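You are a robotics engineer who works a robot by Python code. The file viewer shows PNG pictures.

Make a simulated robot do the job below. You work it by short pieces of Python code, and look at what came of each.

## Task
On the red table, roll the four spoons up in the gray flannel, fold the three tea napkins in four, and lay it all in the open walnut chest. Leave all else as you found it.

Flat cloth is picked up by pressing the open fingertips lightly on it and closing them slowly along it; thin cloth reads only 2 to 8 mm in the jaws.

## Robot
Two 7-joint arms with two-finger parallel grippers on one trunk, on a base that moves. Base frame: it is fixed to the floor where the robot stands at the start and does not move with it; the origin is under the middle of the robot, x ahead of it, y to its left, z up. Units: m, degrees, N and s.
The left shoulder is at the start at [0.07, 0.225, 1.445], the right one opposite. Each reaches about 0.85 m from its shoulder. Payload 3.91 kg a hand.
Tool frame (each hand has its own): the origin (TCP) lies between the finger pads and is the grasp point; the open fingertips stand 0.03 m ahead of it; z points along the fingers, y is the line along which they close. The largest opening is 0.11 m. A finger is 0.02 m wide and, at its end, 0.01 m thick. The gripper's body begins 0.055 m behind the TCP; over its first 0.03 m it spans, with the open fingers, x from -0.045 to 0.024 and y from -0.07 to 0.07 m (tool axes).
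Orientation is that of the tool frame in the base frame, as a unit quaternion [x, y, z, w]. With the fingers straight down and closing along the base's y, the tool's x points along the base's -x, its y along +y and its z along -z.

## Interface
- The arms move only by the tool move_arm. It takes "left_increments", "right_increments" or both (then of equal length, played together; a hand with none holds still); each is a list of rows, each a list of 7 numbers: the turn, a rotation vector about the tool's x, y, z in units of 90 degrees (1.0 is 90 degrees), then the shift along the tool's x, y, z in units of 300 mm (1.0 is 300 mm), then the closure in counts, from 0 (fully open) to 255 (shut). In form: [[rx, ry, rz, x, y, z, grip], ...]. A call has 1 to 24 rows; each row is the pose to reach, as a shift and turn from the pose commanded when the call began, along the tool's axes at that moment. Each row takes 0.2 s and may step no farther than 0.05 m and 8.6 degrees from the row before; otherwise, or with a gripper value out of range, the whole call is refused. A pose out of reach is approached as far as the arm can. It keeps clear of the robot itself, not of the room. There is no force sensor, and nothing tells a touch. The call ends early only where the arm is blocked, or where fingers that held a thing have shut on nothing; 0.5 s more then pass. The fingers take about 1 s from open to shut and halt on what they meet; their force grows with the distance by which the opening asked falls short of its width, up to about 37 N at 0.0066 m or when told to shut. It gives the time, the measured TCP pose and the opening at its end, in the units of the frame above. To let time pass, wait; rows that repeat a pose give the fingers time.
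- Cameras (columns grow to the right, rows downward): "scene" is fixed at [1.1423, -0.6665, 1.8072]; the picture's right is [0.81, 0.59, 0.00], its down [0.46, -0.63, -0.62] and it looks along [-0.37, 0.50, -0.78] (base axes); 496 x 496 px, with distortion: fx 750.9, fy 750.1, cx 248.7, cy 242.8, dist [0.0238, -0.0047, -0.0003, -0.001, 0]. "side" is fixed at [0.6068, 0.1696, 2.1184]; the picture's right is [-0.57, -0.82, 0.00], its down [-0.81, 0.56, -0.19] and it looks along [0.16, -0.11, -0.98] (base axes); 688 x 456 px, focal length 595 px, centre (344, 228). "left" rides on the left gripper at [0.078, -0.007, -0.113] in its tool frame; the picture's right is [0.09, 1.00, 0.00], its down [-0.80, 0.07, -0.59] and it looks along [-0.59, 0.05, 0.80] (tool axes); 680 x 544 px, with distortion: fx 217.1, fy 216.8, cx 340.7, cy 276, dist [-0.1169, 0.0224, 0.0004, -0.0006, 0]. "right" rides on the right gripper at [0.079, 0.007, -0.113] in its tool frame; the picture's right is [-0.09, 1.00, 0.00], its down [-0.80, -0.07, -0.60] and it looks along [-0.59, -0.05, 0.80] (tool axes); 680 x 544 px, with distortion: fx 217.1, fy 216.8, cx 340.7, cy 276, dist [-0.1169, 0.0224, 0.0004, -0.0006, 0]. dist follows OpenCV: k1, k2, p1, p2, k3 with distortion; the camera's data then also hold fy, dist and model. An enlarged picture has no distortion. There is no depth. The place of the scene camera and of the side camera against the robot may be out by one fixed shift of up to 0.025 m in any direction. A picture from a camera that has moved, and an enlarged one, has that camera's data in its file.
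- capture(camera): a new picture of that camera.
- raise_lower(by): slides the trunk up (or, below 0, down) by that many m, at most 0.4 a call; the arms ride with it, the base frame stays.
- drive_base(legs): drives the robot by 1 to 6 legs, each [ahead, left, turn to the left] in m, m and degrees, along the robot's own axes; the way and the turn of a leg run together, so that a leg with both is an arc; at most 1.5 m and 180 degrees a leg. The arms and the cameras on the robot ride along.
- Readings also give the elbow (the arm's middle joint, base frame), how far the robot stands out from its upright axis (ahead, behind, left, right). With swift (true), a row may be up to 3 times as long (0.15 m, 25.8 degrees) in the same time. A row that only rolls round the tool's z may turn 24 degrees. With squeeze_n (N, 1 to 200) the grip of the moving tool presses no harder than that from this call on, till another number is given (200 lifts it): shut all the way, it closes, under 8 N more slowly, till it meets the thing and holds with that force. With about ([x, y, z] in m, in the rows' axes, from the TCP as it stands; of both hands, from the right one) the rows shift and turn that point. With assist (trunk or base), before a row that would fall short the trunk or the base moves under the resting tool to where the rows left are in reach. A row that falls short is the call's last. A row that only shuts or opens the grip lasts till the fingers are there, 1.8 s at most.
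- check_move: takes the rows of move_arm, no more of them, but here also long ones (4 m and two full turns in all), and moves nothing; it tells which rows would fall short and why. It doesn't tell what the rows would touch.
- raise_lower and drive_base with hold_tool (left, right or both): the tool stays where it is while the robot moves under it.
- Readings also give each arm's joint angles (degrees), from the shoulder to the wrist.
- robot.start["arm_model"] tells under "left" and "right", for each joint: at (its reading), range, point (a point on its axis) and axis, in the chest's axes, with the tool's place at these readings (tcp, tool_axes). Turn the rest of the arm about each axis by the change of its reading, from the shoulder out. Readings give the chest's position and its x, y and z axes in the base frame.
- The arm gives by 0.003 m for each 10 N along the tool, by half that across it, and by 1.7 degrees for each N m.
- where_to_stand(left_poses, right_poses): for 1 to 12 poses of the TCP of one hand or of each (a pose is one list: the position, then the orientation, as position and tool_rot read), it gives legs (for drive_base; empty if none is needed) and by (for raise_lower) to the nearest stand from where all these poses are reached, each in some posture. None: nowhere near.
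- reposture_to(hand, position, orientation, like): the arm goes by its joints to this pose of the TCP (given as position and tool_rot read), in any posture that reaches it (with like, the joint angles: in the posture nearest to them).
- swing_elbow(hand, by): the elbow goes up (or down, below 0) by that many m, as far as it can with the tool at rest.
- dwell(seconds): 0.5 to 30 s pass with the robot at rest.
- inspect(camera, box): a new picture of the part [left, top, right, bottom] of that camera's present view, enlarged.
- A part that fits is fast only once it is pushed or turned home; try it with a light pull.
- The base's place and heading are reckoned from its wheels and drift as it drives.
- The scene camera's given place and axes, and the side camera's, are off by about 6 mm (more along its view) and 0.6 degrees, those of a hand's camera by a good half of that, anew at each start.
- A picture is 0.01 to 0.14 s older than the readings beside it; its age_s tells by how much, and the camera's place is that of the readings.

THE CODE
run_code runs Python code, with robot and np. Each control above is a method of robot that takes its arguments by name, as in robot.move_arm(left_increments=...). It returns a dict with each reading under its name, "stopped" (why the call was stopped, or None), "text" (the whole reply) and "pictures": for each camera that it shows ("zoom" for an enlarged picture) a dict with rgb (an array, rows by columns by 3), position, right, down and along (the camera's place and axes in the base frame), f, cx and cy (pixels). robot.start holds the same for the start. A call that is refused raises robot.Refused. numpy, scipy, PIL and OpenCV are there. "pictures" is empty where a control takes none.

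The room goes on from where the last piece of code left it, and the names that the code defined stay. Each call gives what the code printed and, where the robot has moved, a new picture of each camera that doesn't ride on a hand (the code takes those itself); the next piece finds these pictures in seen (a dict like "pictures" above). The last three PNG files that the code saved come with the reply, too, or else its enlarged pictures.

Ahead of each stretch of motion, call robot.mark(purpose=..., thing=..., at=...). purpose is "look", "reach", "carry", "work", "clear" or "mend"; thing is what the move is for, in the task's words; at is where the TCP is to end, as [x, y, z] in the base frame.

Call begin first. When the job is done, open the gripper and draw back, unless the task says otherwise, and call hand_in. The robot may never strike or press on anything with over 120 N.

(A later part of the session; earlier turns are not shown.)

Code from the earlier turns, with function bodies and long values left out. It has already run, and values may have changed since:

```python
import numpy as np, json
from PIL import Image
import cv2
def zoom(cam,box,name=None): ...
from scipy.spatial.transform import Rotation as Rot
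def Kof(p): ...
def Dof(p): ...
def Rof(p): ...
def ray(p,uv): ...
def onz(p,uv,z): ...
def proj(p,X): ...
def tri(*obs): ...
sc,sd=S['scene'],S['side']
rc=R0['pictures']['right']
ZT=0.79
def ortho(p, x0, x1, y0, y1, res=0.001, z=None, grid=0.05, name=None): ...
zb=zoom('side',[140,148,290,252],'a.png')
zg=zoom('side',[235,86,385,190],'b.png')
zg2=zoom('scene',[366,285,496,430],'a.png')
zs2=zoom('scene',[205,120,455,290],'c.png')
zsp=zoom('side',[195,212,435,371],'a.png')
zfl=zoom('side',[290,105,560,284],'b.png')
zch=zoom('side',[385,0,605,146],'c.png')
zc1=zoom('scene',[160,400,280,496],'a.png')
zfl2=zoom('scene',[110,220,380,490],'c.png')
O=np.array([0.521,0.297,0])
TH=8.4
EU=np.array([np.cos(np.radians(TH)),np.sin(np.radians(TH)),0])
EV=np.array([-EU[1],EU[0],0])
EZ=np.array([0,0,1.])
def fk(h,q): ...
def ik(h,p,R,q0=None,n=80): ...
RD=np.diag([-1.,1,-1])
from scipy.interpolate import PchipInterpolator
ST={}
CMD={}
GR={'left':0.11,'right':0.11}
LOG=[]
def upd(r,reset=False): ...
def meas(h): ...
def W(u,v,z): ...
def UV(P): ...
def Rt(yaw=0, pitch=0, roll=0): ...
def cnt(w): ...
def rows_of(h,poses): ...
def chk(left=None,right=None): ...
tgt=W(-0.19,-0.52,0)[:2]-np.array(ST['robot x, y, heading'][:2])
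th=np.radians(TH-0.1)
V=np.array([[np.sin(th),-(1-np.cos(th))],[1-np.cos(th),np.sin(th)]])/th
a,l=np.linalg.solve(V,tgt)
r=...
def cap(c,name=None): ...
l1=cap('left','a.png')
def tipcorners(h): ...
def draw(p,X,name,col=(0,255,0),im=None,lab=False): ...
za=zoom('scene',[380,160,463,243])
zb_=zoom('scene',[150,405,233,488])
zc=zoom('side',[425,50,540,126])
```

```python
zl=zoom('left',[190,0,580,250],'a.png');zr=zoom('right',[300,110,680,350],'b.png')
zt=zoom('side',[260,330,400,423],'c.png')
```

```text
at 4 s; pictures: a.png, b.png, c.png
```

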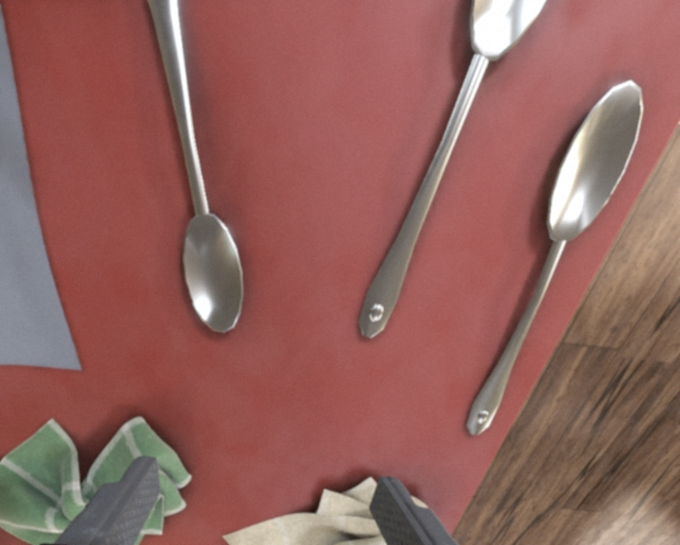

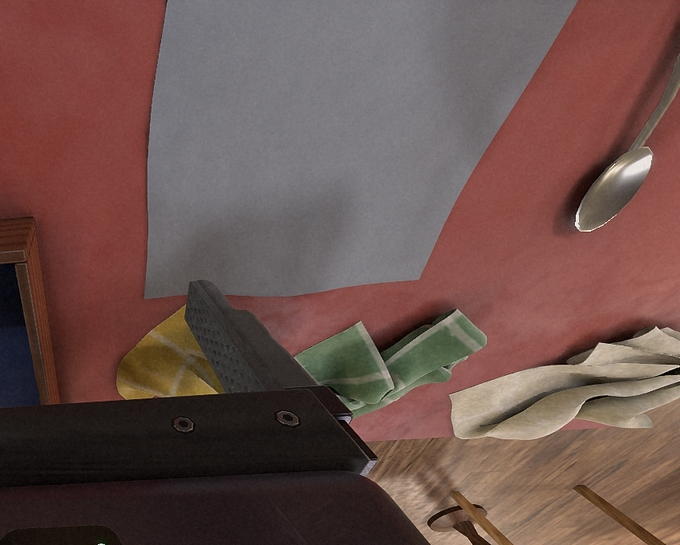

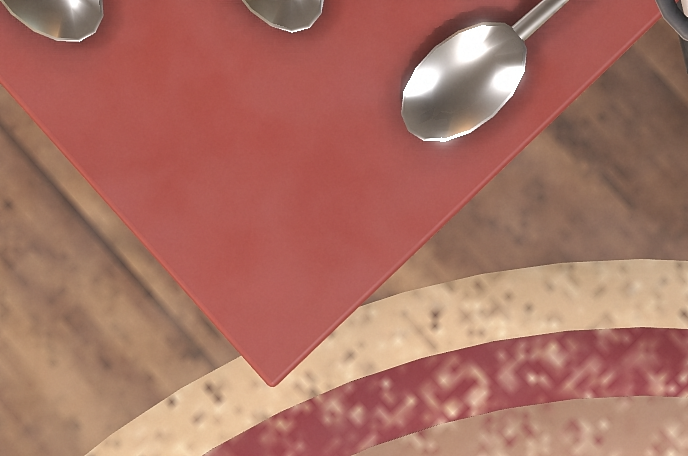

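```python
from scipy.optimize import least_squares
CAL={c:np.zeros(6) for c in('side','scene','left','right')}
def cor(p,c,par=None):
    x=CAL[c] if par is None else par
    q=dict(p);R=Rof(p);U_,_,V_=np.linalg.svd(R);R=U_@V_
    q['position']=np.array(p['position'])+(R@x[:3] if c in('left','right') else x[:3])
    R=R@Rot.from_rotvec(x[3:]).as_matrix();q['right'],q['down'],q['along']=R.T;return q
OBS=[];FIX={};ONT={}
def ob(p,c,sig,**pts):
    for n,uv in pts.items(): OBS.append((p,c,n,np.array(uv,float),sig))
ob(zfl,'side',1.2,FA=(350,443),FB=(122,194),FC=(331,11),FD=(559,249))
ob(zfl2,'scene',1.2,FA=(174,54),FB=(471,187),FC=(339,442),FD=(15,273))
ob(zl,'left',1.5,FB=(81,370),M1=(483,417),M2=(376,312),N1=(559,241),N2=(481,57),N3=(202,213),G1=(52,419),B1=(223,537))
ob(zr,'right',1.2,FB=(420,279),FC=(144,298),N3=(637,149),G1=(361,321),B1=(450,394),CB=(33,217))
ob(l1,'left',1.5,FC=(33,160))
ob(zsp,'side',1.2,M1=(76,196),M2=(244,157),M3=(522,166),M4=(600,259),N1=(182,297),N2=(321,281),N3=(401,85),N4=(490,357))
ob(zs2,'scene',1.2,M1=(466,201),M2=(355,261),M3=(128,319),M4=(38,277),N1=(349,163),N2=(250,200),N3=(258,341),N4=(99,192),T0=(151,68))
ob(zg,'side',2,G1=(461,315));ob(zg2,'scene',2,G1=(91,222),B1=(444,73));ob(zb,'side',2,B1=(507,73),T1=(24,287))
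ob(zt,'side',2,T0=(273,386));ob(zch,'side',2,CR=(308,293),CB=(281,335));ob(zc1,'scene',2,CR=(181,390));ob(zr,'right',3,CR=(30,249))
ob(sd,'side',1,T2=(663,74))
def toolpt(h,x): p,R=meas(h); return p+R@np.array(x)
FIX['f1']=toolpt('left',[0,-0.0635,0.0295]);FIX['f2']=toolpt('right',[0,-0.0635,0.0295]);FIX['f3']=toolpt('right',[0,0.0635,0.0295])
ob(za,'scene',6,f1=(179,420));ob(zb_,'scene',6,f2=(227,416));ob(zc,'side',5,f3=(205,334))
ONT={'FA':(0.0015,0.001),'FB':(0.0015,0.001),'FC':(0.0015,0.001),'FD':(0.0015,0.001),'T0':(0,0.001),'T1':(0,0.001),'T2':(0,0.001),'CB':(0,0.001),'G1':(0.0015,0.002),'B1':(0.0015,0.002)}
ZPRIOR=[0.79,0.02]
def ba(verbose=True):
    global ZT,PT
    names=sorted({o[2] for o in OBS if o[2] not in FIX});cams=list(CAL)
    X0=[onz(*[(cor(o[0],o[1]),o[3]) for o in OBS if o[2]==n][0],ZT) for n in names]
    x0=np.r_[np.concatenate([CAL[c] for c in cams]),ZT,np.zeros(4),np.ravel(X0)]
    def f(x,rep=False):
        C={c:x[6*i:6*i+6] for i,c in enumerate(cams)};zt_=x[24];cm=x[25:29];P=dict(zip(names,x[29:].reshape(-1,3)));P.update(FIX);r=[];cache={}
        for p,c,n,uv,s in OBS:
            if id(p) not in cache: cache[id(p)]=cor(p,c,C[c])
            e=proj(cache[id(p)],P[n])[0]-uv;r+=list(e/s)
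            if rep and np.linalg.norm(e/s)>2: print('  big',c,n,e)
        for n,(dz,s) in ONT.items():
            if n in P: r.append((P[n][2]-zt_-dz)/s)
        for c in('left','right'): r+=list(C[c][:3]/0.0025)+list(C[c][3:]/np.radians(0.3))
        for c,p in(('side',sd),('scene',sc)):
            r+=list((C[c][:3]-cm[:3]-cm[3]*np.cross(EZ,p['position']-np.array([0.4,-0.25,0])))/0.005)+list((C[c][3:]-cm[3]*(Rof(p).T@EZ))/np.radians(0.45))
        r+=list(cm[:3]/0.015)+[cm[3]/np.radians(0.7),(zt_-ZPRIOR[0])/ZPRIOR[1]]
        return np.array(r)
    s=least_squares(f,x0,x_scale=0.01);x=s.x
    for i,c in enumerate(cams): CAL[c]=x[6*i:6*i+6]
    ZT=x[24];PT=dict(zip(names,x[29:].reshape(-1,3)))
    if verbose:
        f(x,True);cov=np.linalg.inv(s.jac.T@s.jac);print('cost',s.cost,'ZT',ZT,'+-',cov[24,24]**.5)
        for c in cams: print(c,CAL[c][:3],np.degrees(CAL[c][3:]))
ba()
for n,P in PT.items(): print(n,P,UV(P))
print(proj(cor(zl,'left'),[toolpt('left',[0.01,-0.055,0.03]),toolpt('left',[0.01,0.055,0.03])]),proj(cor(zr,'right'),[toolpt('right',[0.01,0.055,0.03])]))
```

```text
cost 12.77432686641767 ZT 0.7994705953610557 +- 0.002073800875566393
side [-0.0036 -0.0057  0.0104] [-0.0252  0.3373 -0.0907]
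scene [-0.005  -0.0068  0.0157] [-0.2767  0.04    0.0377]
left [-0.0026  0.0032 -0.0029] [-0.1027 -0.08   -0.1926]
right [ 0.0002 -0.0011  0.0001] [ 0.0936  0.0958 -0.3011]
B1 [1.0533 0.1028 0.8008] [ 0.4982 -0.2699  0.8008]
CB [ 0.8748 -0.4096  0.7994] [ 0.2468 -0.7507  0.7994]
CR [ 0.8733 -0.4075  0.8828] [ 0.2456 -0.7484  0.8828]
FA [ 0.6096 -0.0757  0.8013] [ 0.0332 -0.3816  0.8013]
FB [ 0.9093 -0.0381  0.801 ] [ 0.3352 -0.3882  0.801 ]
FC [ 0.9448 -0.2982  0.8009] [ 0.3323 -0.6507  0.8009]
FD [ 0.6447 -0.3347  0.8009] [ 0.0301 -0.643   0.8009]
G1 [ 0.9576 -0.0675  0.8008] [ 0.3786 -0.4243  0.8008]
M1 [0.8655 0.3039 0.805 ] [ 0.3418 -0.0435  0.805 ]
M2 [0.8176 0.1798 0.8034] [ 0.2763 -0.1593  0.8034]
M3 [0.6896 0.005  0.8027] [ 0.1241 -0.3135  0.8027]
M4 [ 0.5966 -0.0031  0.8026] [ 0.0309 -0.3079  0.8026]
N1 [0.754  0.2783 0.8088] [ 0.2278 -0.0526  0.8088]
N2 [0.7033 0.1834 0.8089] [ 0.1638 -0.139   0.8089]
N3 [0.7956 0.0477 0.8072] [ 0.2353 -0.2867  0.8072]
N4 [0.5833 0.1097 0.808 ] [ 0.0343 -0.1944  0.808 ]
T0 [0.5198 0.2862 0.7995] [-0.0027 -0.0105  0.7995]
T1 [1.0987 0.3726 0.7995] [ 0.5826 -0.0096  0.7995]
T2 [ 0.6883 -0.8338  0.7995] [ 0.0003 -1.1431  0.7995]
[[154.9916 455.1448]
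 [377.0437 473.8556]] [[184.5291 280.9129]]
at 4 s; pictures: none, as the robot has not moved
```

```python
from scipy.interpolate import CubicHermiteSpline
def P_(u,v,h): return W(u,v,ZT+0.03+h)   # h = height of the fingertips over the table (upright tool)
def TIP(u,v,h,R): return W(u,v,ZT+h)-0.03*R[:,2]
def spline(h,wps,start=None):
    # wps: (t,pos,R,grip), t in (0,1]
    p0,R0_=CMD[h] if start is None else start
    t=np.r_[0,[w[0] for w in wps]];Y=[np.r_[p0,0,0,0,GR[h]]];Rm=wps[len(wps)//2][2] if len(wps)>1 else R0_
    Y[0][3:6]=Rot.from_matrix(R0_@Rm.T).as_rotvec()
    for _,p,R,g in wps: Y.append(np.r_[p,Rot.from_matrix(R@Rm.T).as_rotvec(),g])
    Y=np.array(Y);d=PchipInterpolator(t,Y).derivative()(t);d[0]*=0.5;d[-1]*=0.25
    s=CubicHermiteSpline(t,Y,d)
    return lambda x:(lambda y:(y[:3],Rot.from_rotvec(y[3:6]).as_matrix()@Rm,float(y[6])))(s(x))
def plan(left=None,right=None,n=None,vmax=0.046,amax=8.3):
    F={h:spline(h,w) for h,w in(('left',left),('right',right)) if w}
    for k in range(n or 1,80):
        out={h:[f(i/k) for i in range(k+1)] for h,f in F.items()}
        if all(np.linalg.norm(b[0]-a[0])<=vmax and np.degrees(Rot.from_matrix(a[1].T@b[1]).magnitude())<=amax for o in out.values() for a,b in zip(o,o[1:])): break
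    return {h:o[1:] for h,o in out.items()}
def show(r=None):
    for h in('left','right'):
        p,R=meas(h);print(' ',h,'uv',UV(p)[:2],'tip h %.4f'%(p[2]+0.03*R[2,2]-ZT),'err',((p-CMD[h][0])*1000).round(1),'w',ST[h+'_gripper_width'],'q',ST[h+'_joint angles'])
def run(pl,check=True,quiet=False,**kw):
    n=len(next(iter(pl.values())));nc=-(-n//24);cuts=np.linspace(0,n,nc+1).round().astype(int)
    for a,b in zip(cuts,cuts[1:]):
        part={h:o[a:b] for h,o in pl.items()}
        if check:
            t=chk(**part)
            if 'every row is in reach' not in t: print('NOT RUN',a,t);return False
        r=robot.move_arm(**{h+'_increments':rows_of(h,o) for h,o in part.items()},**kw);upd(r);LOG.append(r['text'])
        for h,o in part.items(): CMD[h]=(o[-1][0].copy(),o[-1][1].copy());GR[h]=o[-1][2]
        if r['stopped'] or 'out of reach' in r['text']:
            print('STOP',r['stopped'],r['text']);show();upd(r,True);return False
    if not quiet: print('rows',n,'t',ST['time_s']);show()
    return True
def go(left=None,right=None,n=None,vmax=0.046,check=True,quiet=False,**kw): return run(plan(left,right,n,vmax),check,quiet,**kw)
def grip(left=None,right=None,n=1,**kw):
    pl={h:[(*CMD[h],GR[h]+(w-GR[h])*(i+1)/n) for i in range(n)] for h,w in(('left',left),('right',right)) if w is not None}
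    return run(pl,check=False,**kw)
def mark(purpose,thing,at): robot.mark(purpose=purpose,thing=thing,at=[float(x) for x in at])
def C(c,name=None): return cor(cap(c,name),c)
def Z(c,box,name=None): return cor(zoom(c,[int(b) for b in box],name),c)
def spoon(i,s=0.028):
    m,nk=UV(PT['M%d'%i]),UV(PT['N%d'%i]);d=(m-nk)[:2];d/=np.linalg.norm(d);return nk[:2]+s*d,np.degrees(np.arctan2(d[1],d[0]))
g,a=spoon(3);psi=a+180;print(g,psi)
mark('reach','spoon',P_(*g,0.002))
go(left=[(1,P_(*g,0.04),Rt(psi),0.04)],n=6)
l2=zoom('left',[170,0,560,312],'a.png')
```

```text
[ 0.208  -0.2933] 13.55322971955573
rows 6 t 6.8
  left uv [ 0.2076 -0.294 ] tip h 0.0403 err [-0.3 -0.8  0.3] w 0.04 q [-8.1, -1.3, 0.0, 88.3, 7.9, -80.2, 5.5]
  right uv [ 0.25   -0.7225] tip h 0.1601 err [-0.2 -0.5 -0.5] w 0.11 q [2.0, -7.9, 10.5, 97.7, -44.7, -101.5, 33.8]
at 7 s; pictures: scene, side, a.png
```

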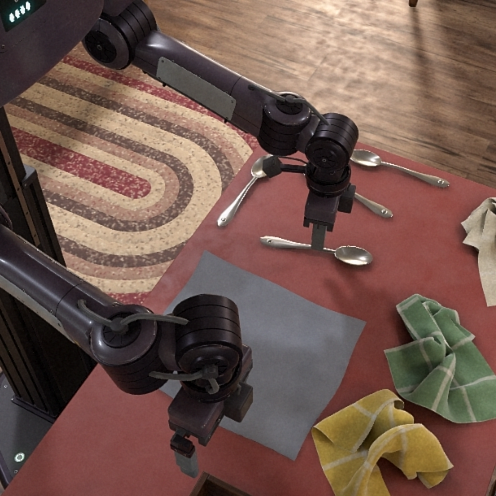

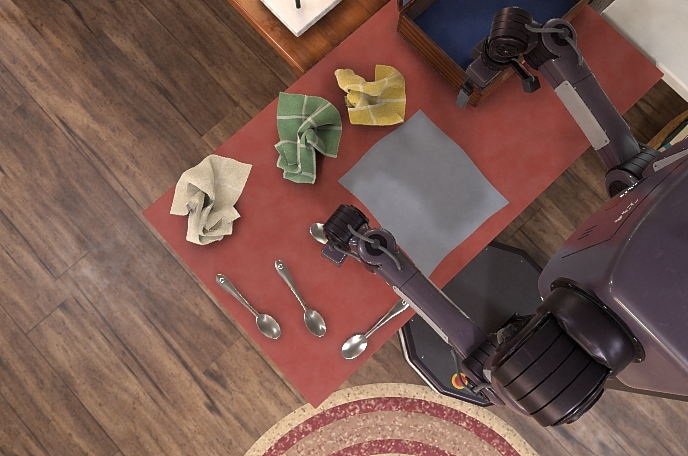

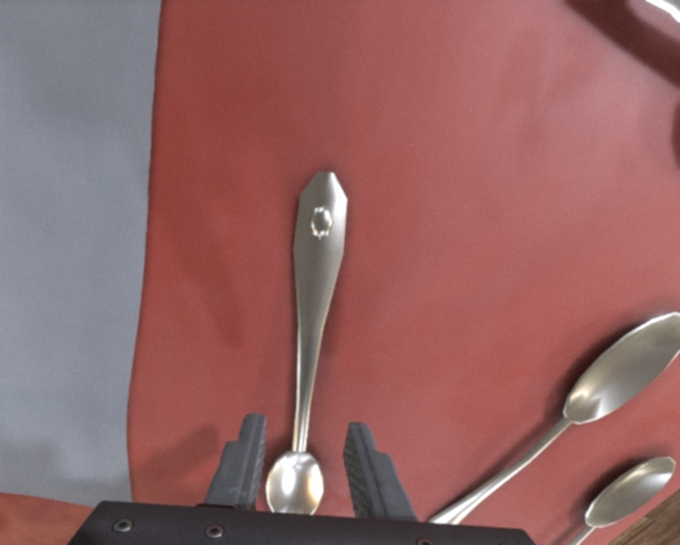

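```python
ob(l2,'left',1.5,M3=(321,221),N3=(300,453),N2=(568,418),N1=(591,526))
FIX['f4']=toolpt('left',[0.01,-0.02,0.029]);FIX['f5']=toolpt('left',[0.01,0.02,0.029])
print(proj(cor(l2,'left'),[FIX['f4'],FIX['f5']]))
zz=zoom('scene',[278,205,361,288]);draw(cor(zz,'scene'),tipcorners('left'),'a.png',lab=True)
ba();print(spoon(3));print([(n,UV(PT[n])) for n in('M3','N3')])
```

```text
[[264.5191 413.2584]
 [346.1571 419.9909]]
cost 16.23337170085122 ZT 0.7985231112982737 +- 0.001940760742493622
side [-0.0047 -0.0058  0.0128] [-0.0337  0.2832 -0.1421]
scene [-0.0051 -0.0059  0.0187] [-0.3934  0.0161 -0.007 ]
left [-0.002   0.0025 -0.0029] [-0.2554 -0.033  -0.2075]
right [-0.     -0.0008  0.0001] [ 0.1437  0.1061 -0.2837]
(array([ 0.2084, -0.2925]), np.float64(-166.25236986458532))
[('M3', array([ 0.1236, -0.3133,  0.8017])), ('N3', array([ 0.2356, -0.2859,  0.8071]))]
at 7 s; pictures: a.png
```

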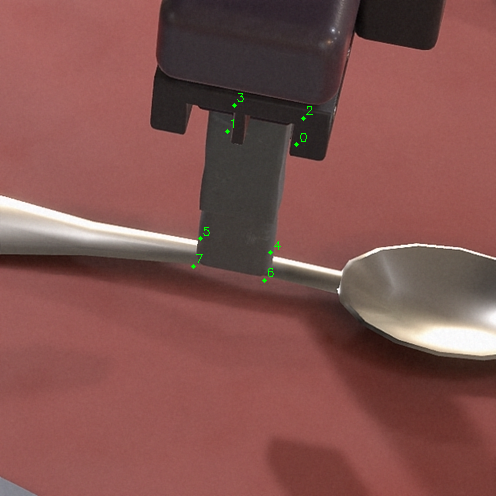

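```python
g,a=spoon(3);psi=a+180
go(left=[(1,P_(*g,0.0),Rt(psi),0.03)],n=4)
zz=Z('scene',[270,212,353,295],'a.png');l3=Z('left',[250,120,450,280],'b.png')
```

```text
rows 4 t 8.2
  left uv [ 0.2087 -0.2939] tip h 0.0091 err [ 0.5 -1.3  9.1] w 0.0312 q [-5.8, -1.5, 0.2, 80.6, 7.9, -74.6, 6.0]
  right uv [ 0.2492 -0.7235] tip h 0.1610 err [-0.9 -1.6 -0.6] w 0.11 q [2.2, -7.8, 10.4, 97.3, -44.6, -101.3, 33.9]
at 8 s; pictures: scene, side, a.png, b.png
```

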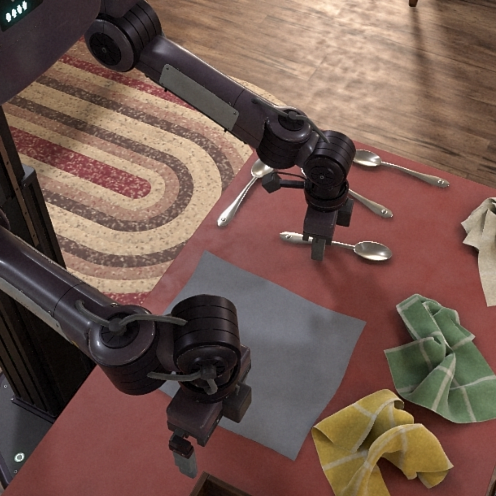

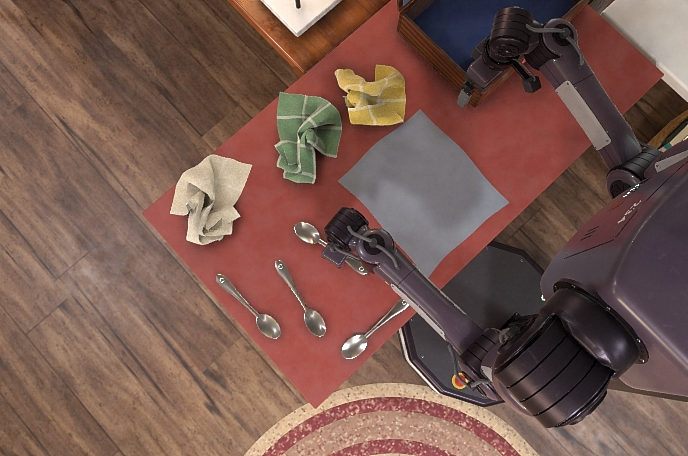

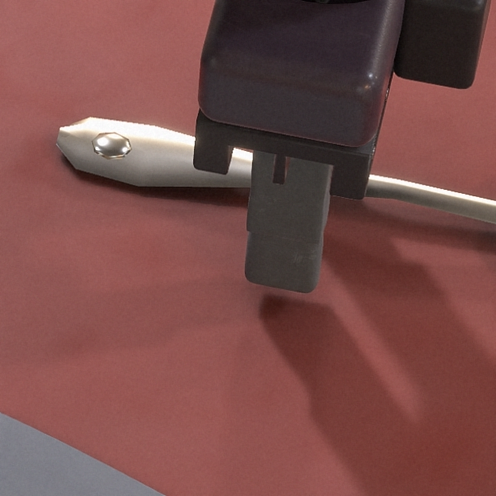

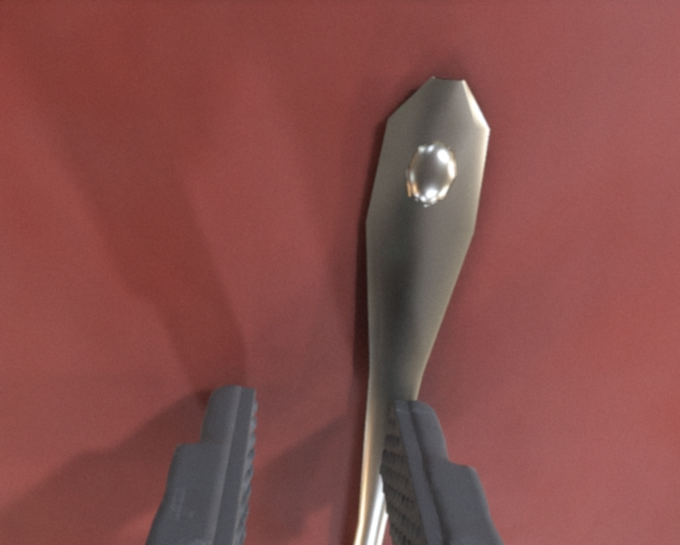

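```python
print(LOG[-1])
zz=Z('scene',[270,195,400,325],'a.png');zz2=Z('side',[280,205,400,285],'b.png')
print(UV(onz(l3,(431,174),ZT+0.0035)))
```

```text
time_s: 8.2
left_position: [0.7704, 0.0367, 0.8376]
left_tool_rot: [-0.193, 0.981, 0.006, 0.0]
left_gripper_width: 0.0312
left_joint angles: [-5.8, -1.5, 0.2, 80.6, 7.9, -74.6, 6.0]
left_elbow: [0.434, -0.024, 1.142]
right_position: [0.8732, -0.3823, 0.9895]
right_tool_rot: [-0.072, 0.997, 0.001, -0.001]
right_gripper_width: 0.11
right_joint angles: [2.2, -7.8, 10.4, 97.3, -44.6, -101.3, 33.9]
right_elbow: [0.533, -0.419, 1.145]
left joints allow a turn about the tool's z of: [330.0, -40.0]
trunk travel left (down, up): [-0.937, 0.003]
robot x, y, heading: [0.4093, -0.2498, 8.2]
stands out: [0.5, 0.26, 0.29, 0.3]
chest position: [0.4072, -0.2485, 1.442]
chest axes: [[0.9895, 0.1447, -0.0007], [-0.1447, 0.9895, 0.0009], [0.0008, -0.0008, 1.0]]
[ 0.1496 -0.2889  0.802 ]
at 8 s; pictures: a.png, b.png
```

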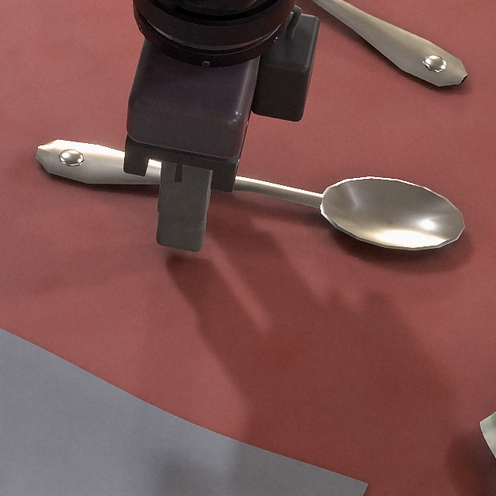

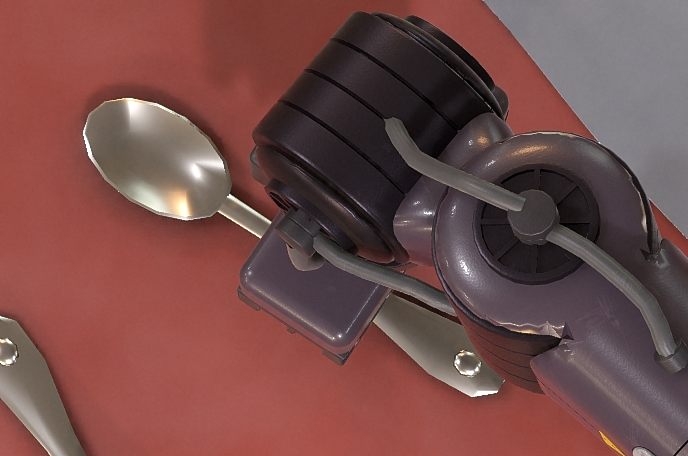

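```python
m,_=tri((zz,(71,157)),(zz2,(467,363)),(l3,(431,174)));nk,_=tri((zz,(322,202)),(zz2,(225,203)));print(UV(m),UV(nk))
OBS[:]=[(p,c,n+'o' if n in('M3','N3') else n,uv,s) for p,c,n,uv,s in OBS]
PT['M3'],PT['N3']=m,nk
g0=g;g,a=spoon(3);psi=a+180;print(g,psi)
print(chk(left=[(P_(0.137,-0.516,0.02),Rt(90),0.0)]))
print(chk(left=[(P_(0.137,-0.516,0.02),Rt(-90),0.0)]))
mark('mend','spoon',P_(*g,0.001))
go(left=[(0.3,P_(*(g0*0.97+g*0.03),0.02),Rt(psi),0.035),(0.68,P_(*(g0*0.05+g*0.95),0.02),Rt(psi),0.04),(1,P_(*g,0.0),Rt(psi),0.04)],n=8)
l3=Z('left',[250,120,450,280],'b.png');zz=Z('scene',[290,200,390,300],'a.png')
```

```text
[ 0.1494 -0.2891  0.8029] [ 0.2611 -0.2619  0.805 ]
[ 0.2339 -0.2685] 13.70656488437902
every row is in reach
every row is in reach
rows 8 t 10.0
  left uv [ 0.2333 -0.2693] tip h 0.0016 err [-0.6 -0.9  1.6] w 0.04 q [-0.9, -1.4, 4.8, 74.8, 5.3, -73.5, 4.0]
  right uv [ 0.2502 -0.7223] tip h 0.1612 err [-0.1 -0.3 -0.4] w 0.11 q [1.9, -8.0, 10.5, 97.8, -44.7, -101.5, 33.8]
at 10 s; pictures: scene, side, b.png, a.png
```

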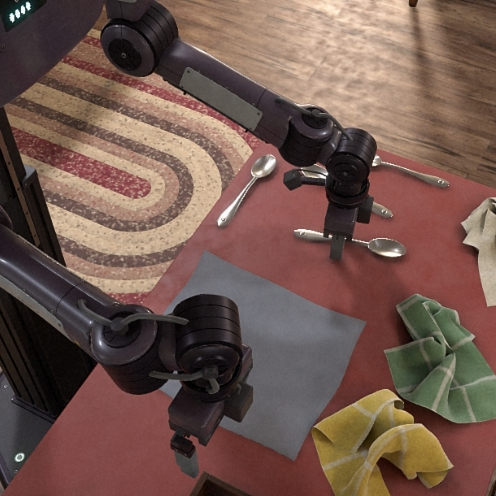

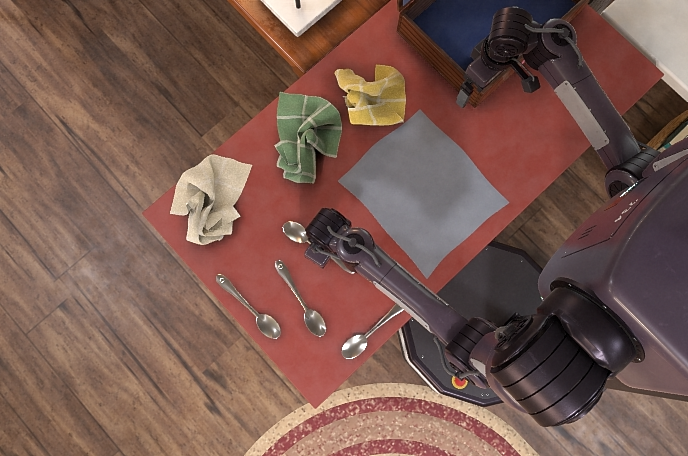

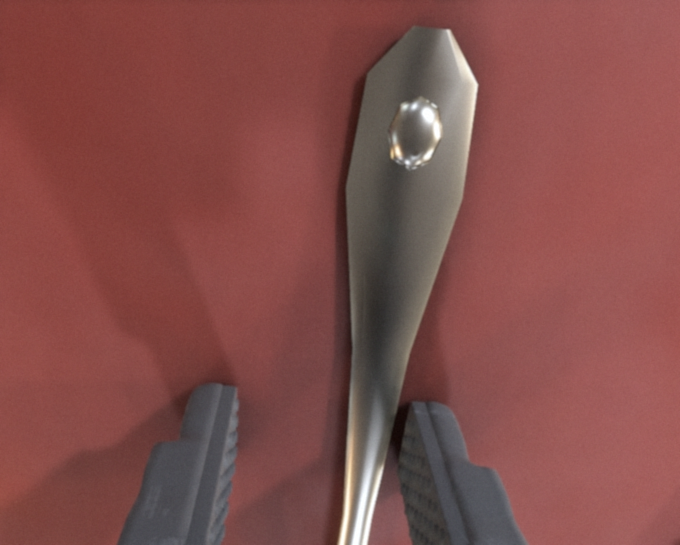

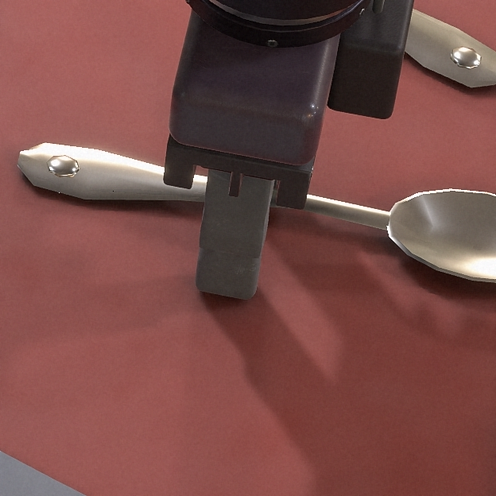

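```python
ZPRIOR[:]=[0.800,0.0004];ba()
m=UV(onz(l3,(415,133),ZT+0.0035));nk=UV(onz(zz,(389,220),ZT+0.008));print(m,nk,UV(onz(zz,(63,167),ZT+0.0035)))
d=(m-nk)[:2];d/=np.linalg.norm(d);s=(g-nk[:2])@d;gn=nk[:2]+s*d;print('s',s,gn-g)
mark('reach','spoon',P_(*gn,0.001))
go(left=[(0.4,P_(*(g*0.7+gn*0.3),0.0012),Rt(psi),0.032),(1,P_(*gn,0.001),Rt(psi),0.0)],n=4,squeeze_n=25)
if ST['left_gripper_width']>0.011: grip(left=0.0)
l3=Z('left',[250,120,450,280],'b.png');zz=Z('scene',[290,200,420,330],'a.png')
```

```text
cost 16.387193267344554 ZT 0.7999436531564137 +- 0.0003918054555574684
side [-0.0047 -0.0059  0.0119] [ 0.0012  0.2937 -0.1334]
scene [-0.0051 -0.006   0.0179] [-0.3622  0.0235  0.0011]
left [-0.0025  0.003  -0.0035] [-0.2653 -0.0588 -0.2133]
right [-0.0001 -0.0004 -0.0002] [ 0.1175  0.1268 -0.2709]
[ 0.1682 -0.2721  0.8034] [ 0.2806 -0.2454  0.8079] [ 0.1687 -0.2731  0.8034]
s 0.05070428007832447 [-0.0027  0.0114]
rows 4 t 11.3
  left uv [ 0.2303 -0.2575] tip h 0.0018 err [-0.9 -0.5  0.8] w 0.0163 q [-1.3, -1.2, 6.7, 75.5, 4.1, -74.0, 3.1]
  right uv [ 0.2502 -0.7223] tip h 0.1598 err [-0.1 -0.3 -0.4] w 0.11 q [1.9, -8.0, 10.5, 97.8, -44.7, -101.5, 33.8]
rows 1 t 11.6
  left uv [ 0.2308 -0.2576] tip h 0.0020 err [-0.3 -0.5  1. ] w 0.016 q [-1.2, -1.2, 6.7, 75.4, 4.1, -74.1, 3.1]
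  right uv [ 0.2502 -0.7223] tip h 0.1598 err [-0.1 -0.3 -0.4] w 0.11 q [1.9, -8.0, 10.5, 97.8, -44.7, -101.5, 33.8]
at 12 s; pictures: scene, side, b.png, a.png
```

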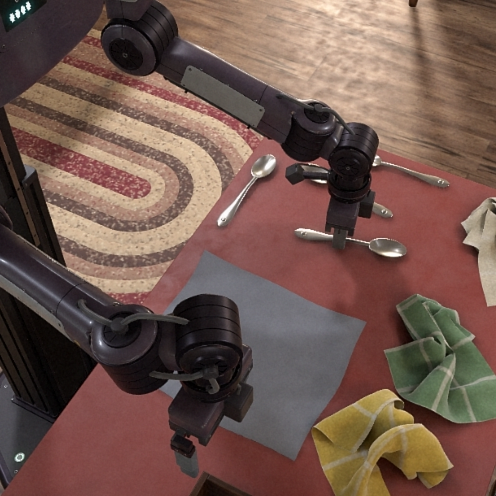

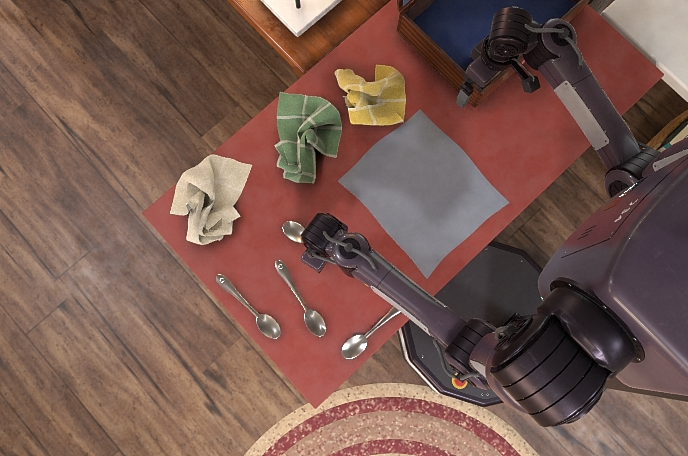

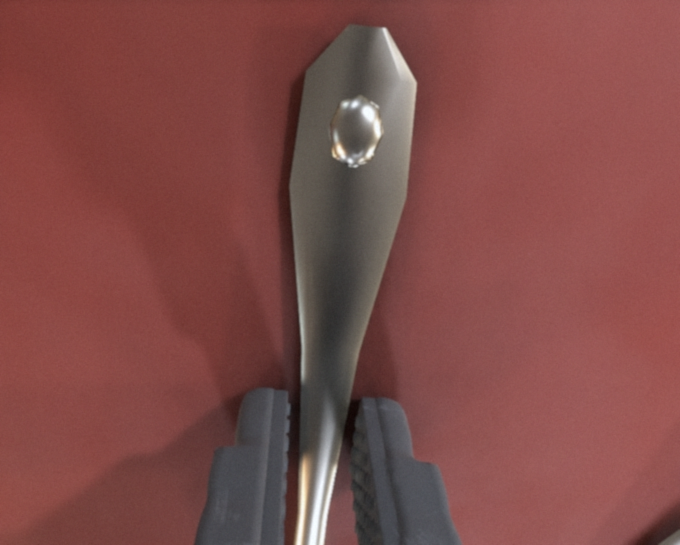

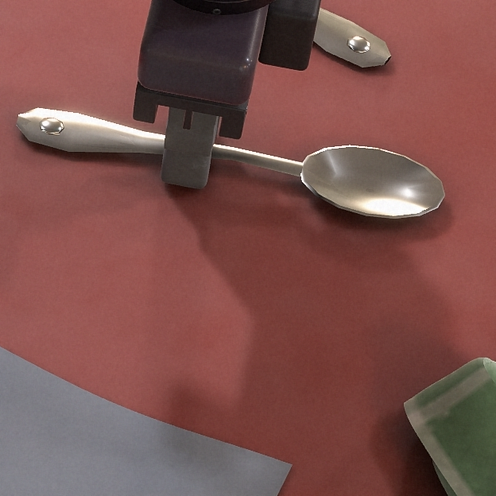

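```python
US,VS=0.142,-0.516
g=UV(CMD['left'][0])[:2];t=np.array([US,VS-(0.0507-0.032)])
mark('carry','spoon',P_(*t,0.0035))
ok=go(left=[(0.22,P_(*(g*0.95+t*0.05),0.035),Rt(psi+5),0.0),(0.5,P_(*(g*0.5+t*0.5),0.06),Rt(55),0.0),(0.8,P_(*(g*0.02+t*0.98),0.03),Rt(88),0.0),(1,P_(*t,0.004),Rt(90),0.0)],n=14)
print(LOG[-1])
l3=C('left','b.png');zz=Z('scene',[130,220,370,460],'a.png')
```

```text
rows 20 t 16.6
  left uv [ 0.1419 -0.5357] tip h 0.0045 err [ 0.  -1.   0.5] w 0.016 q [-4.9, -6.9, -38.5, 73.6, 28.8, -72.0, 100.4]
  right uv [ 0.2501 -0.7234] tip h 0.1596 err [ 0.  -1.4 -0.6] w 0.11 q [2.0, -7.9, 10.5, 97.7, -44.7, -101.5, 33.8]
time_s: 16.6
left_position: [0.7396, -0.2122, 0.8344]
left_tool_rot: [0.755, -0.655, -0.002, 0.0]
left_gripper_width: 0.016
left_joint angles: [-4.9, -6.9, -38.5, 73.6, 28.8, -72.0, 100.4]
left_elbow: [0.44, -0.064, 1.145]
right_position: [0.8741, -0.3821, 0.9895]
right_tool_rot: [-0.072, 0.997, 0.001, -0.001]
right_gripper_width: 0.11
right_joint angles: [2.0, -7.9, 10.5, 97.7, -44.7, -101.5, 33.8]
right_elbow: [0.532, -0.418, 1.145]
left joints allow a turn about the tool's z of: [360.0, 0.0]
trunk travel left (down, up): [-0.937, 0.003]
robot x, y, heading: [0.4094, -0.2498, 8.2]
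stands out: [0.5, 0.26, 0.28, 0.3]
chest position: [0.41, -0.2479, 1.4416]
chest axes: [[0.9895, 0.1446, -0.0026], [-0.1446, 0.9895, 0.0008], [0.0027, -0.0004, 1.0]]
at 17 s; pictures: scene, side, b.png, a.png
```

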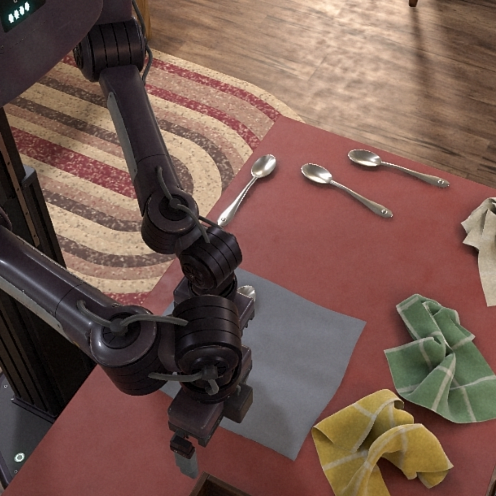

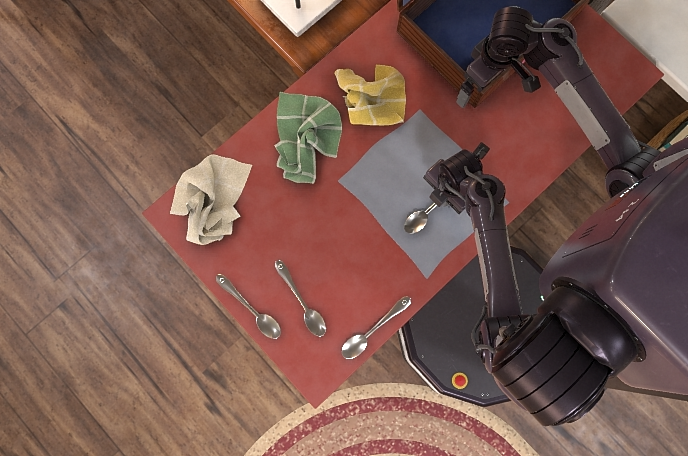

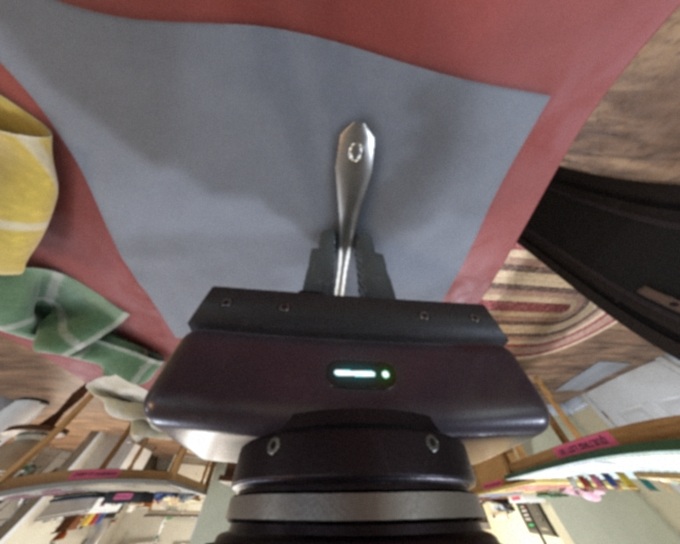

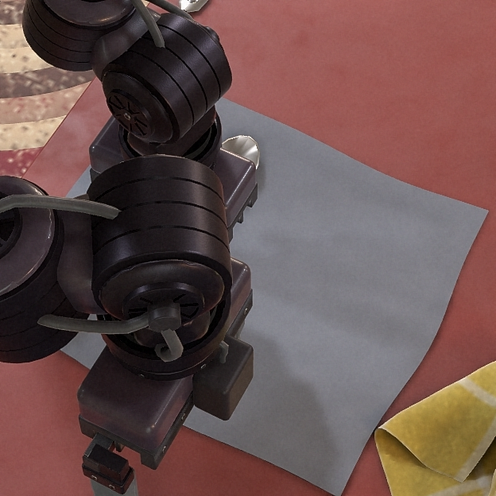

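```python
def lerp(a,b,f): return np.array(a,float)*(1-f)+np.array(b,float)*f
def cur(h): return UV(CMD[h][0])[:2]
def curh(h): return CMD[h][0][2]+0.03*CMD[h][1][2,2]-ZT
mark('clear','spoon',P_(*t,0.03))
grip(left=0.036,quiet=True)
g,psi=spoon(2,0.026);t=cur('left');print(g,psi)
mark('reach','spoon',P_(*g,0.001))
go(left=[(0.17,P_(*lerp(t,g,0.02),0.04),Rt(84),0.036),(0.5,P_(*lerp(t,g,0.5),0.075),Rt(40),0.04),(0.83,P_(*lerp(t,g,0.99),0.035),Rt(psi+3),0.045),(1,P_(*g,0.001),Rt(psi),0.045)],n=14)
l3=Z('left',[230,110,470,302],'b.png');zz=Z('side',[330,130,520,256],'a.png')
```

```text
[ 0.1889 -0.1432] -10.250892436735734
rows 22 t 22.4
  left uv [ 0.188 -0.143] tip h 0.0017 err [-0.9  0.1  0.7] w 0.045 q [-4.9, 11.1, 19.7, 74.2, -35.9, -69.2, 4.8]
  right uv [ 0.2499 -0.7219] tip h 0.1599 err [-0.4  0.1 -0.3] w 0.11 q [2.0, -7.9, 10.5, 97.7, -44.7, -101.5, 33.8]
at 22 s; pictures: scene, side, b.png, a.png
```

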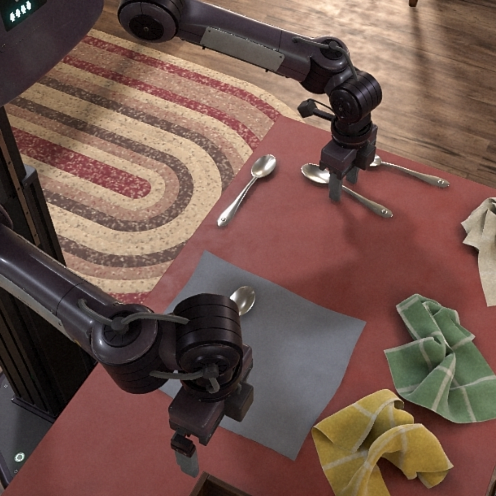

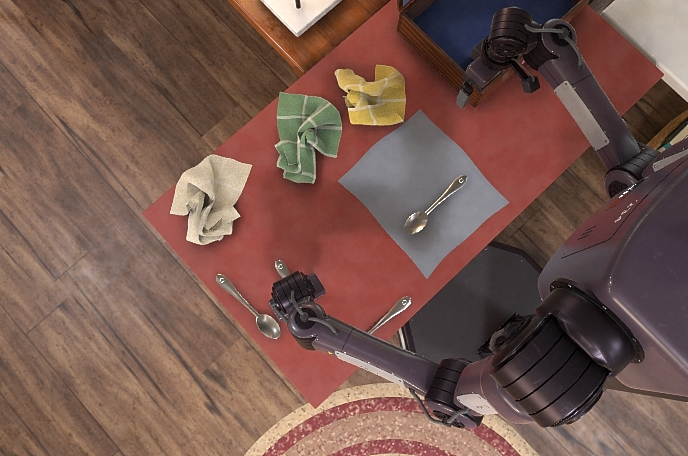

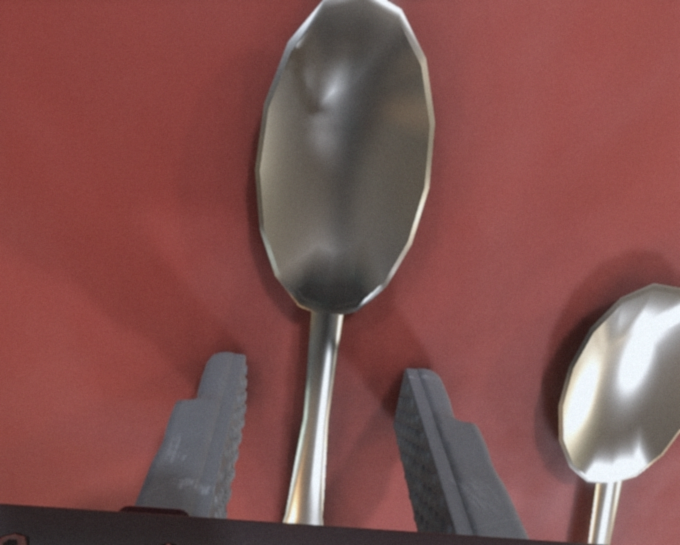

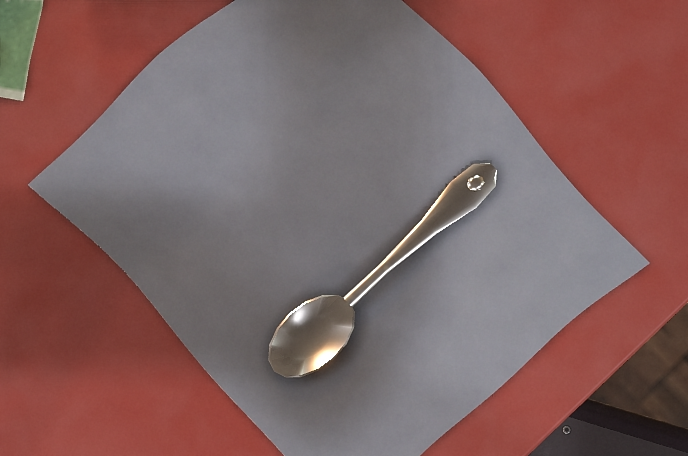

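```python
m1=UV(onz(zz,(475,183),ZT+0.0055));n1=UV(onz(zz,(349,302),ZT+0.010));print(m1,n1,UV(onz(zz,(277,372),ZT+0.012)),UV(onz(zz,(493,166),ZT+0.004)))
print([UV(onz(zz,q,ZT+0.001)) for q in[(28,185),(650,263)]])
grip(left=0.0)
l3=Z('left',[230,110,470,302],'b.png');zz3=Z('scene',[295,140,395,240],'a.png')
```

```text
[ 0.1426 -0.5977  0.8054] [ 0.1413 -0.4833  0.8099] [ 0.1397 -0.4187  0.8119] [ 0.1428 -0.6146  0.8039]
[array([ 0.3357, -0.3885,  0.8009]), array([ 0.0302, -0.6437,  0.8009])]
rows 1 t 24.7
  left uv [ 0.1881 -0.1443] tip h 0.0018 err [-0.6 -1.2  0.8] w 0.016 q [-4.8, 10.9, 19.7, 74.2, -36.0, -69.5, 4.8]
  right uv [ 0.25   -0.7218] tip h 0.1599 err [-0.3  0.2 -0.3] w 0.11 q [2.0, -7.9, 10.5, 97.7, -44.7, -101.5, 33.8]
at 25 s; pictures: scene, side, b.png, a.png
```

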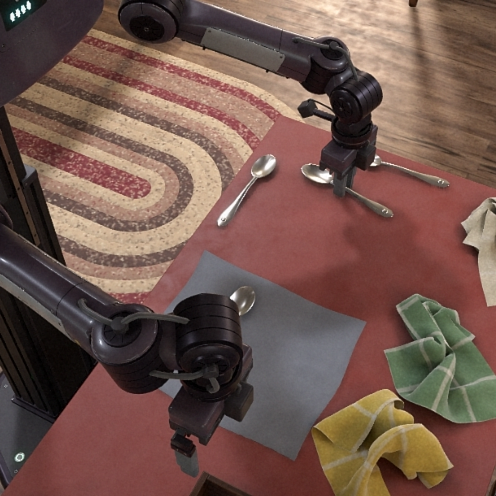

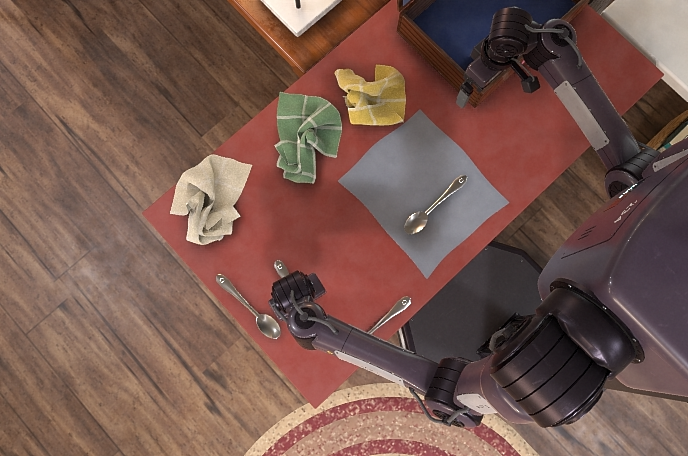

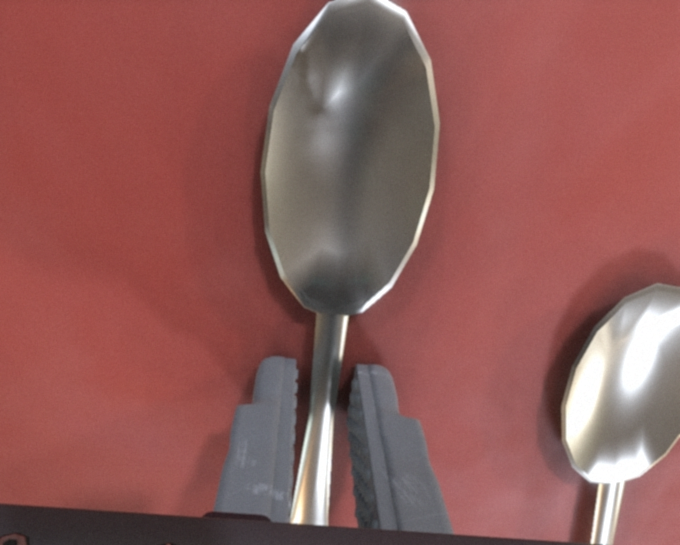

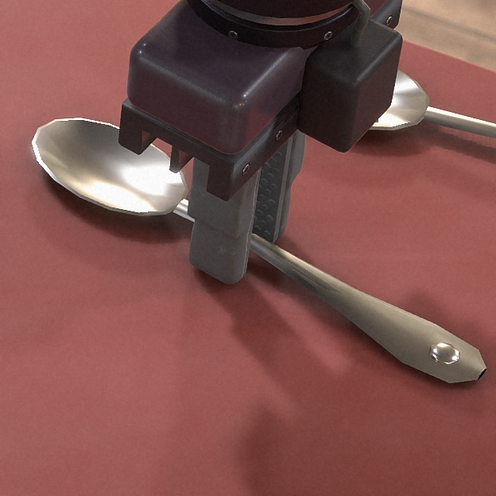

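```python
nk=UV(onz(l3,(331,314),ZT+0.008));g=UV(meas('left')[0])[:2];s=np.linalg.norm(nk[:2]-g);print('s',s)
t=np.array([0.1418,-0.4833-s])
def carry(g,t,p0,p1,hend,hmid=0.07,w=0.0):
    return go(left=[(0.2,P_(*lerp(g,t,0.04),0.04),Rt(lerp(p0,p1,0.12)),w),(0.5,P_(*lerp(g,t,0.55),hmid),Rt(lerp(p0,p1,0.56)),w),(0.8,P_(*lerp(g,t,0.99),hend+0.025),Rt(lerp(p0,p1,0.97)),w),(1,P_(*t,hend),Rt(p1),w)],n=12)
mark('carry','spoon',P_(*t,0.0135))
carry(g,t,psi,-90,0.0135)
l3=Z('left',[230,110,470,302],'b.png');zz=Z('scene',[195,255,295,355],'a.png')
```

```text
s 0.02542444958145332
rows 18 t 29.5
  left uv [ 0.1415 -0.5082] tip h 0.0136 err [-0.4  0.5  0.1] w 0.016 q [6.9, 10.2, -45.7, 77.9, -39.7, -71.1, -6.4]
  right uv [ 0.2501 -0.7229] tip h 0.1597 err [-0.1 -0.9 -0.5] w 0.11 q [2.0, -7.9, 10.5, 97.8, -44.7, -101.5, 33.8]
at 30 s; pictures: scene, side, b.png, a.png
```

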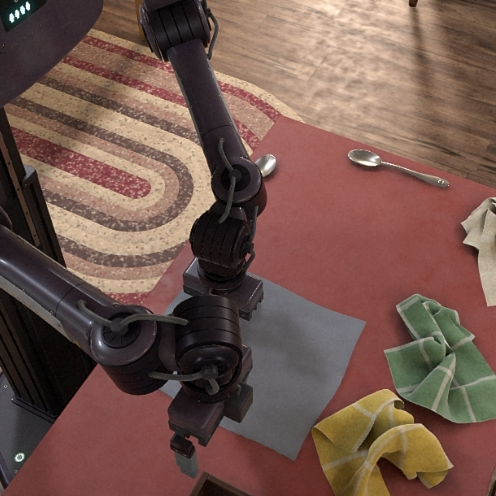

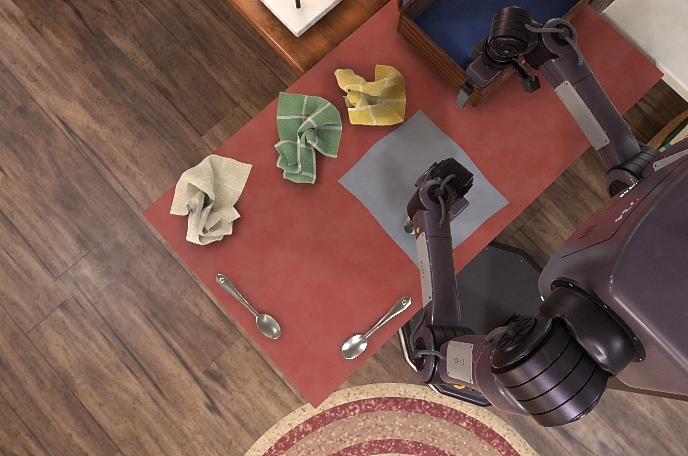

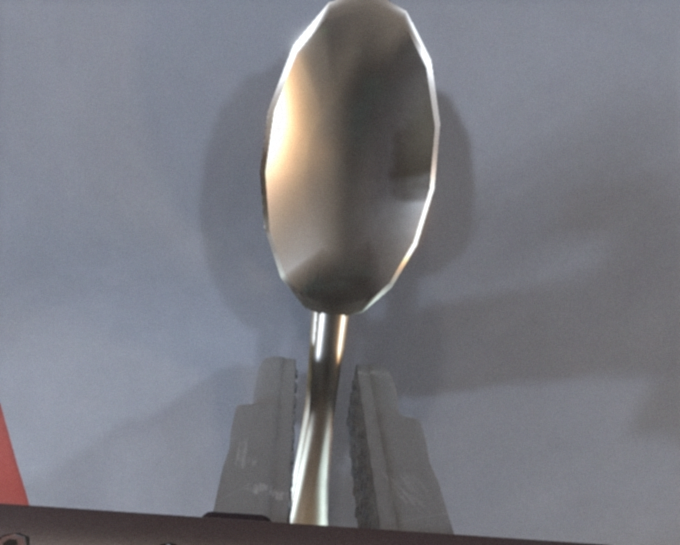

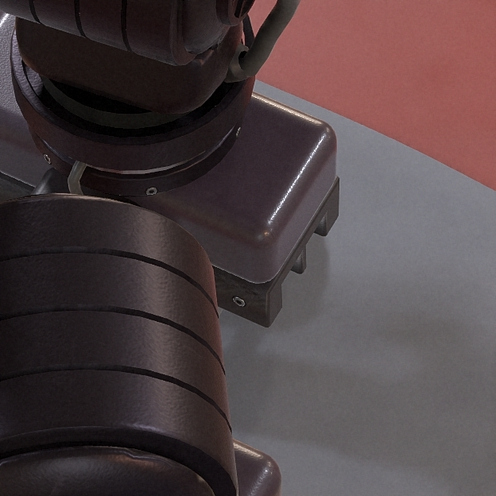

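```python
mark('clear','spoon',CMD['left'][0])
grip(left=0.036,quiet=True)
l4=Z('left',[230,110,470,302],'b.png');r4=C('right','a.png')
```

```text
at 31 s; pictures: scene, side, b.png, a.png
```

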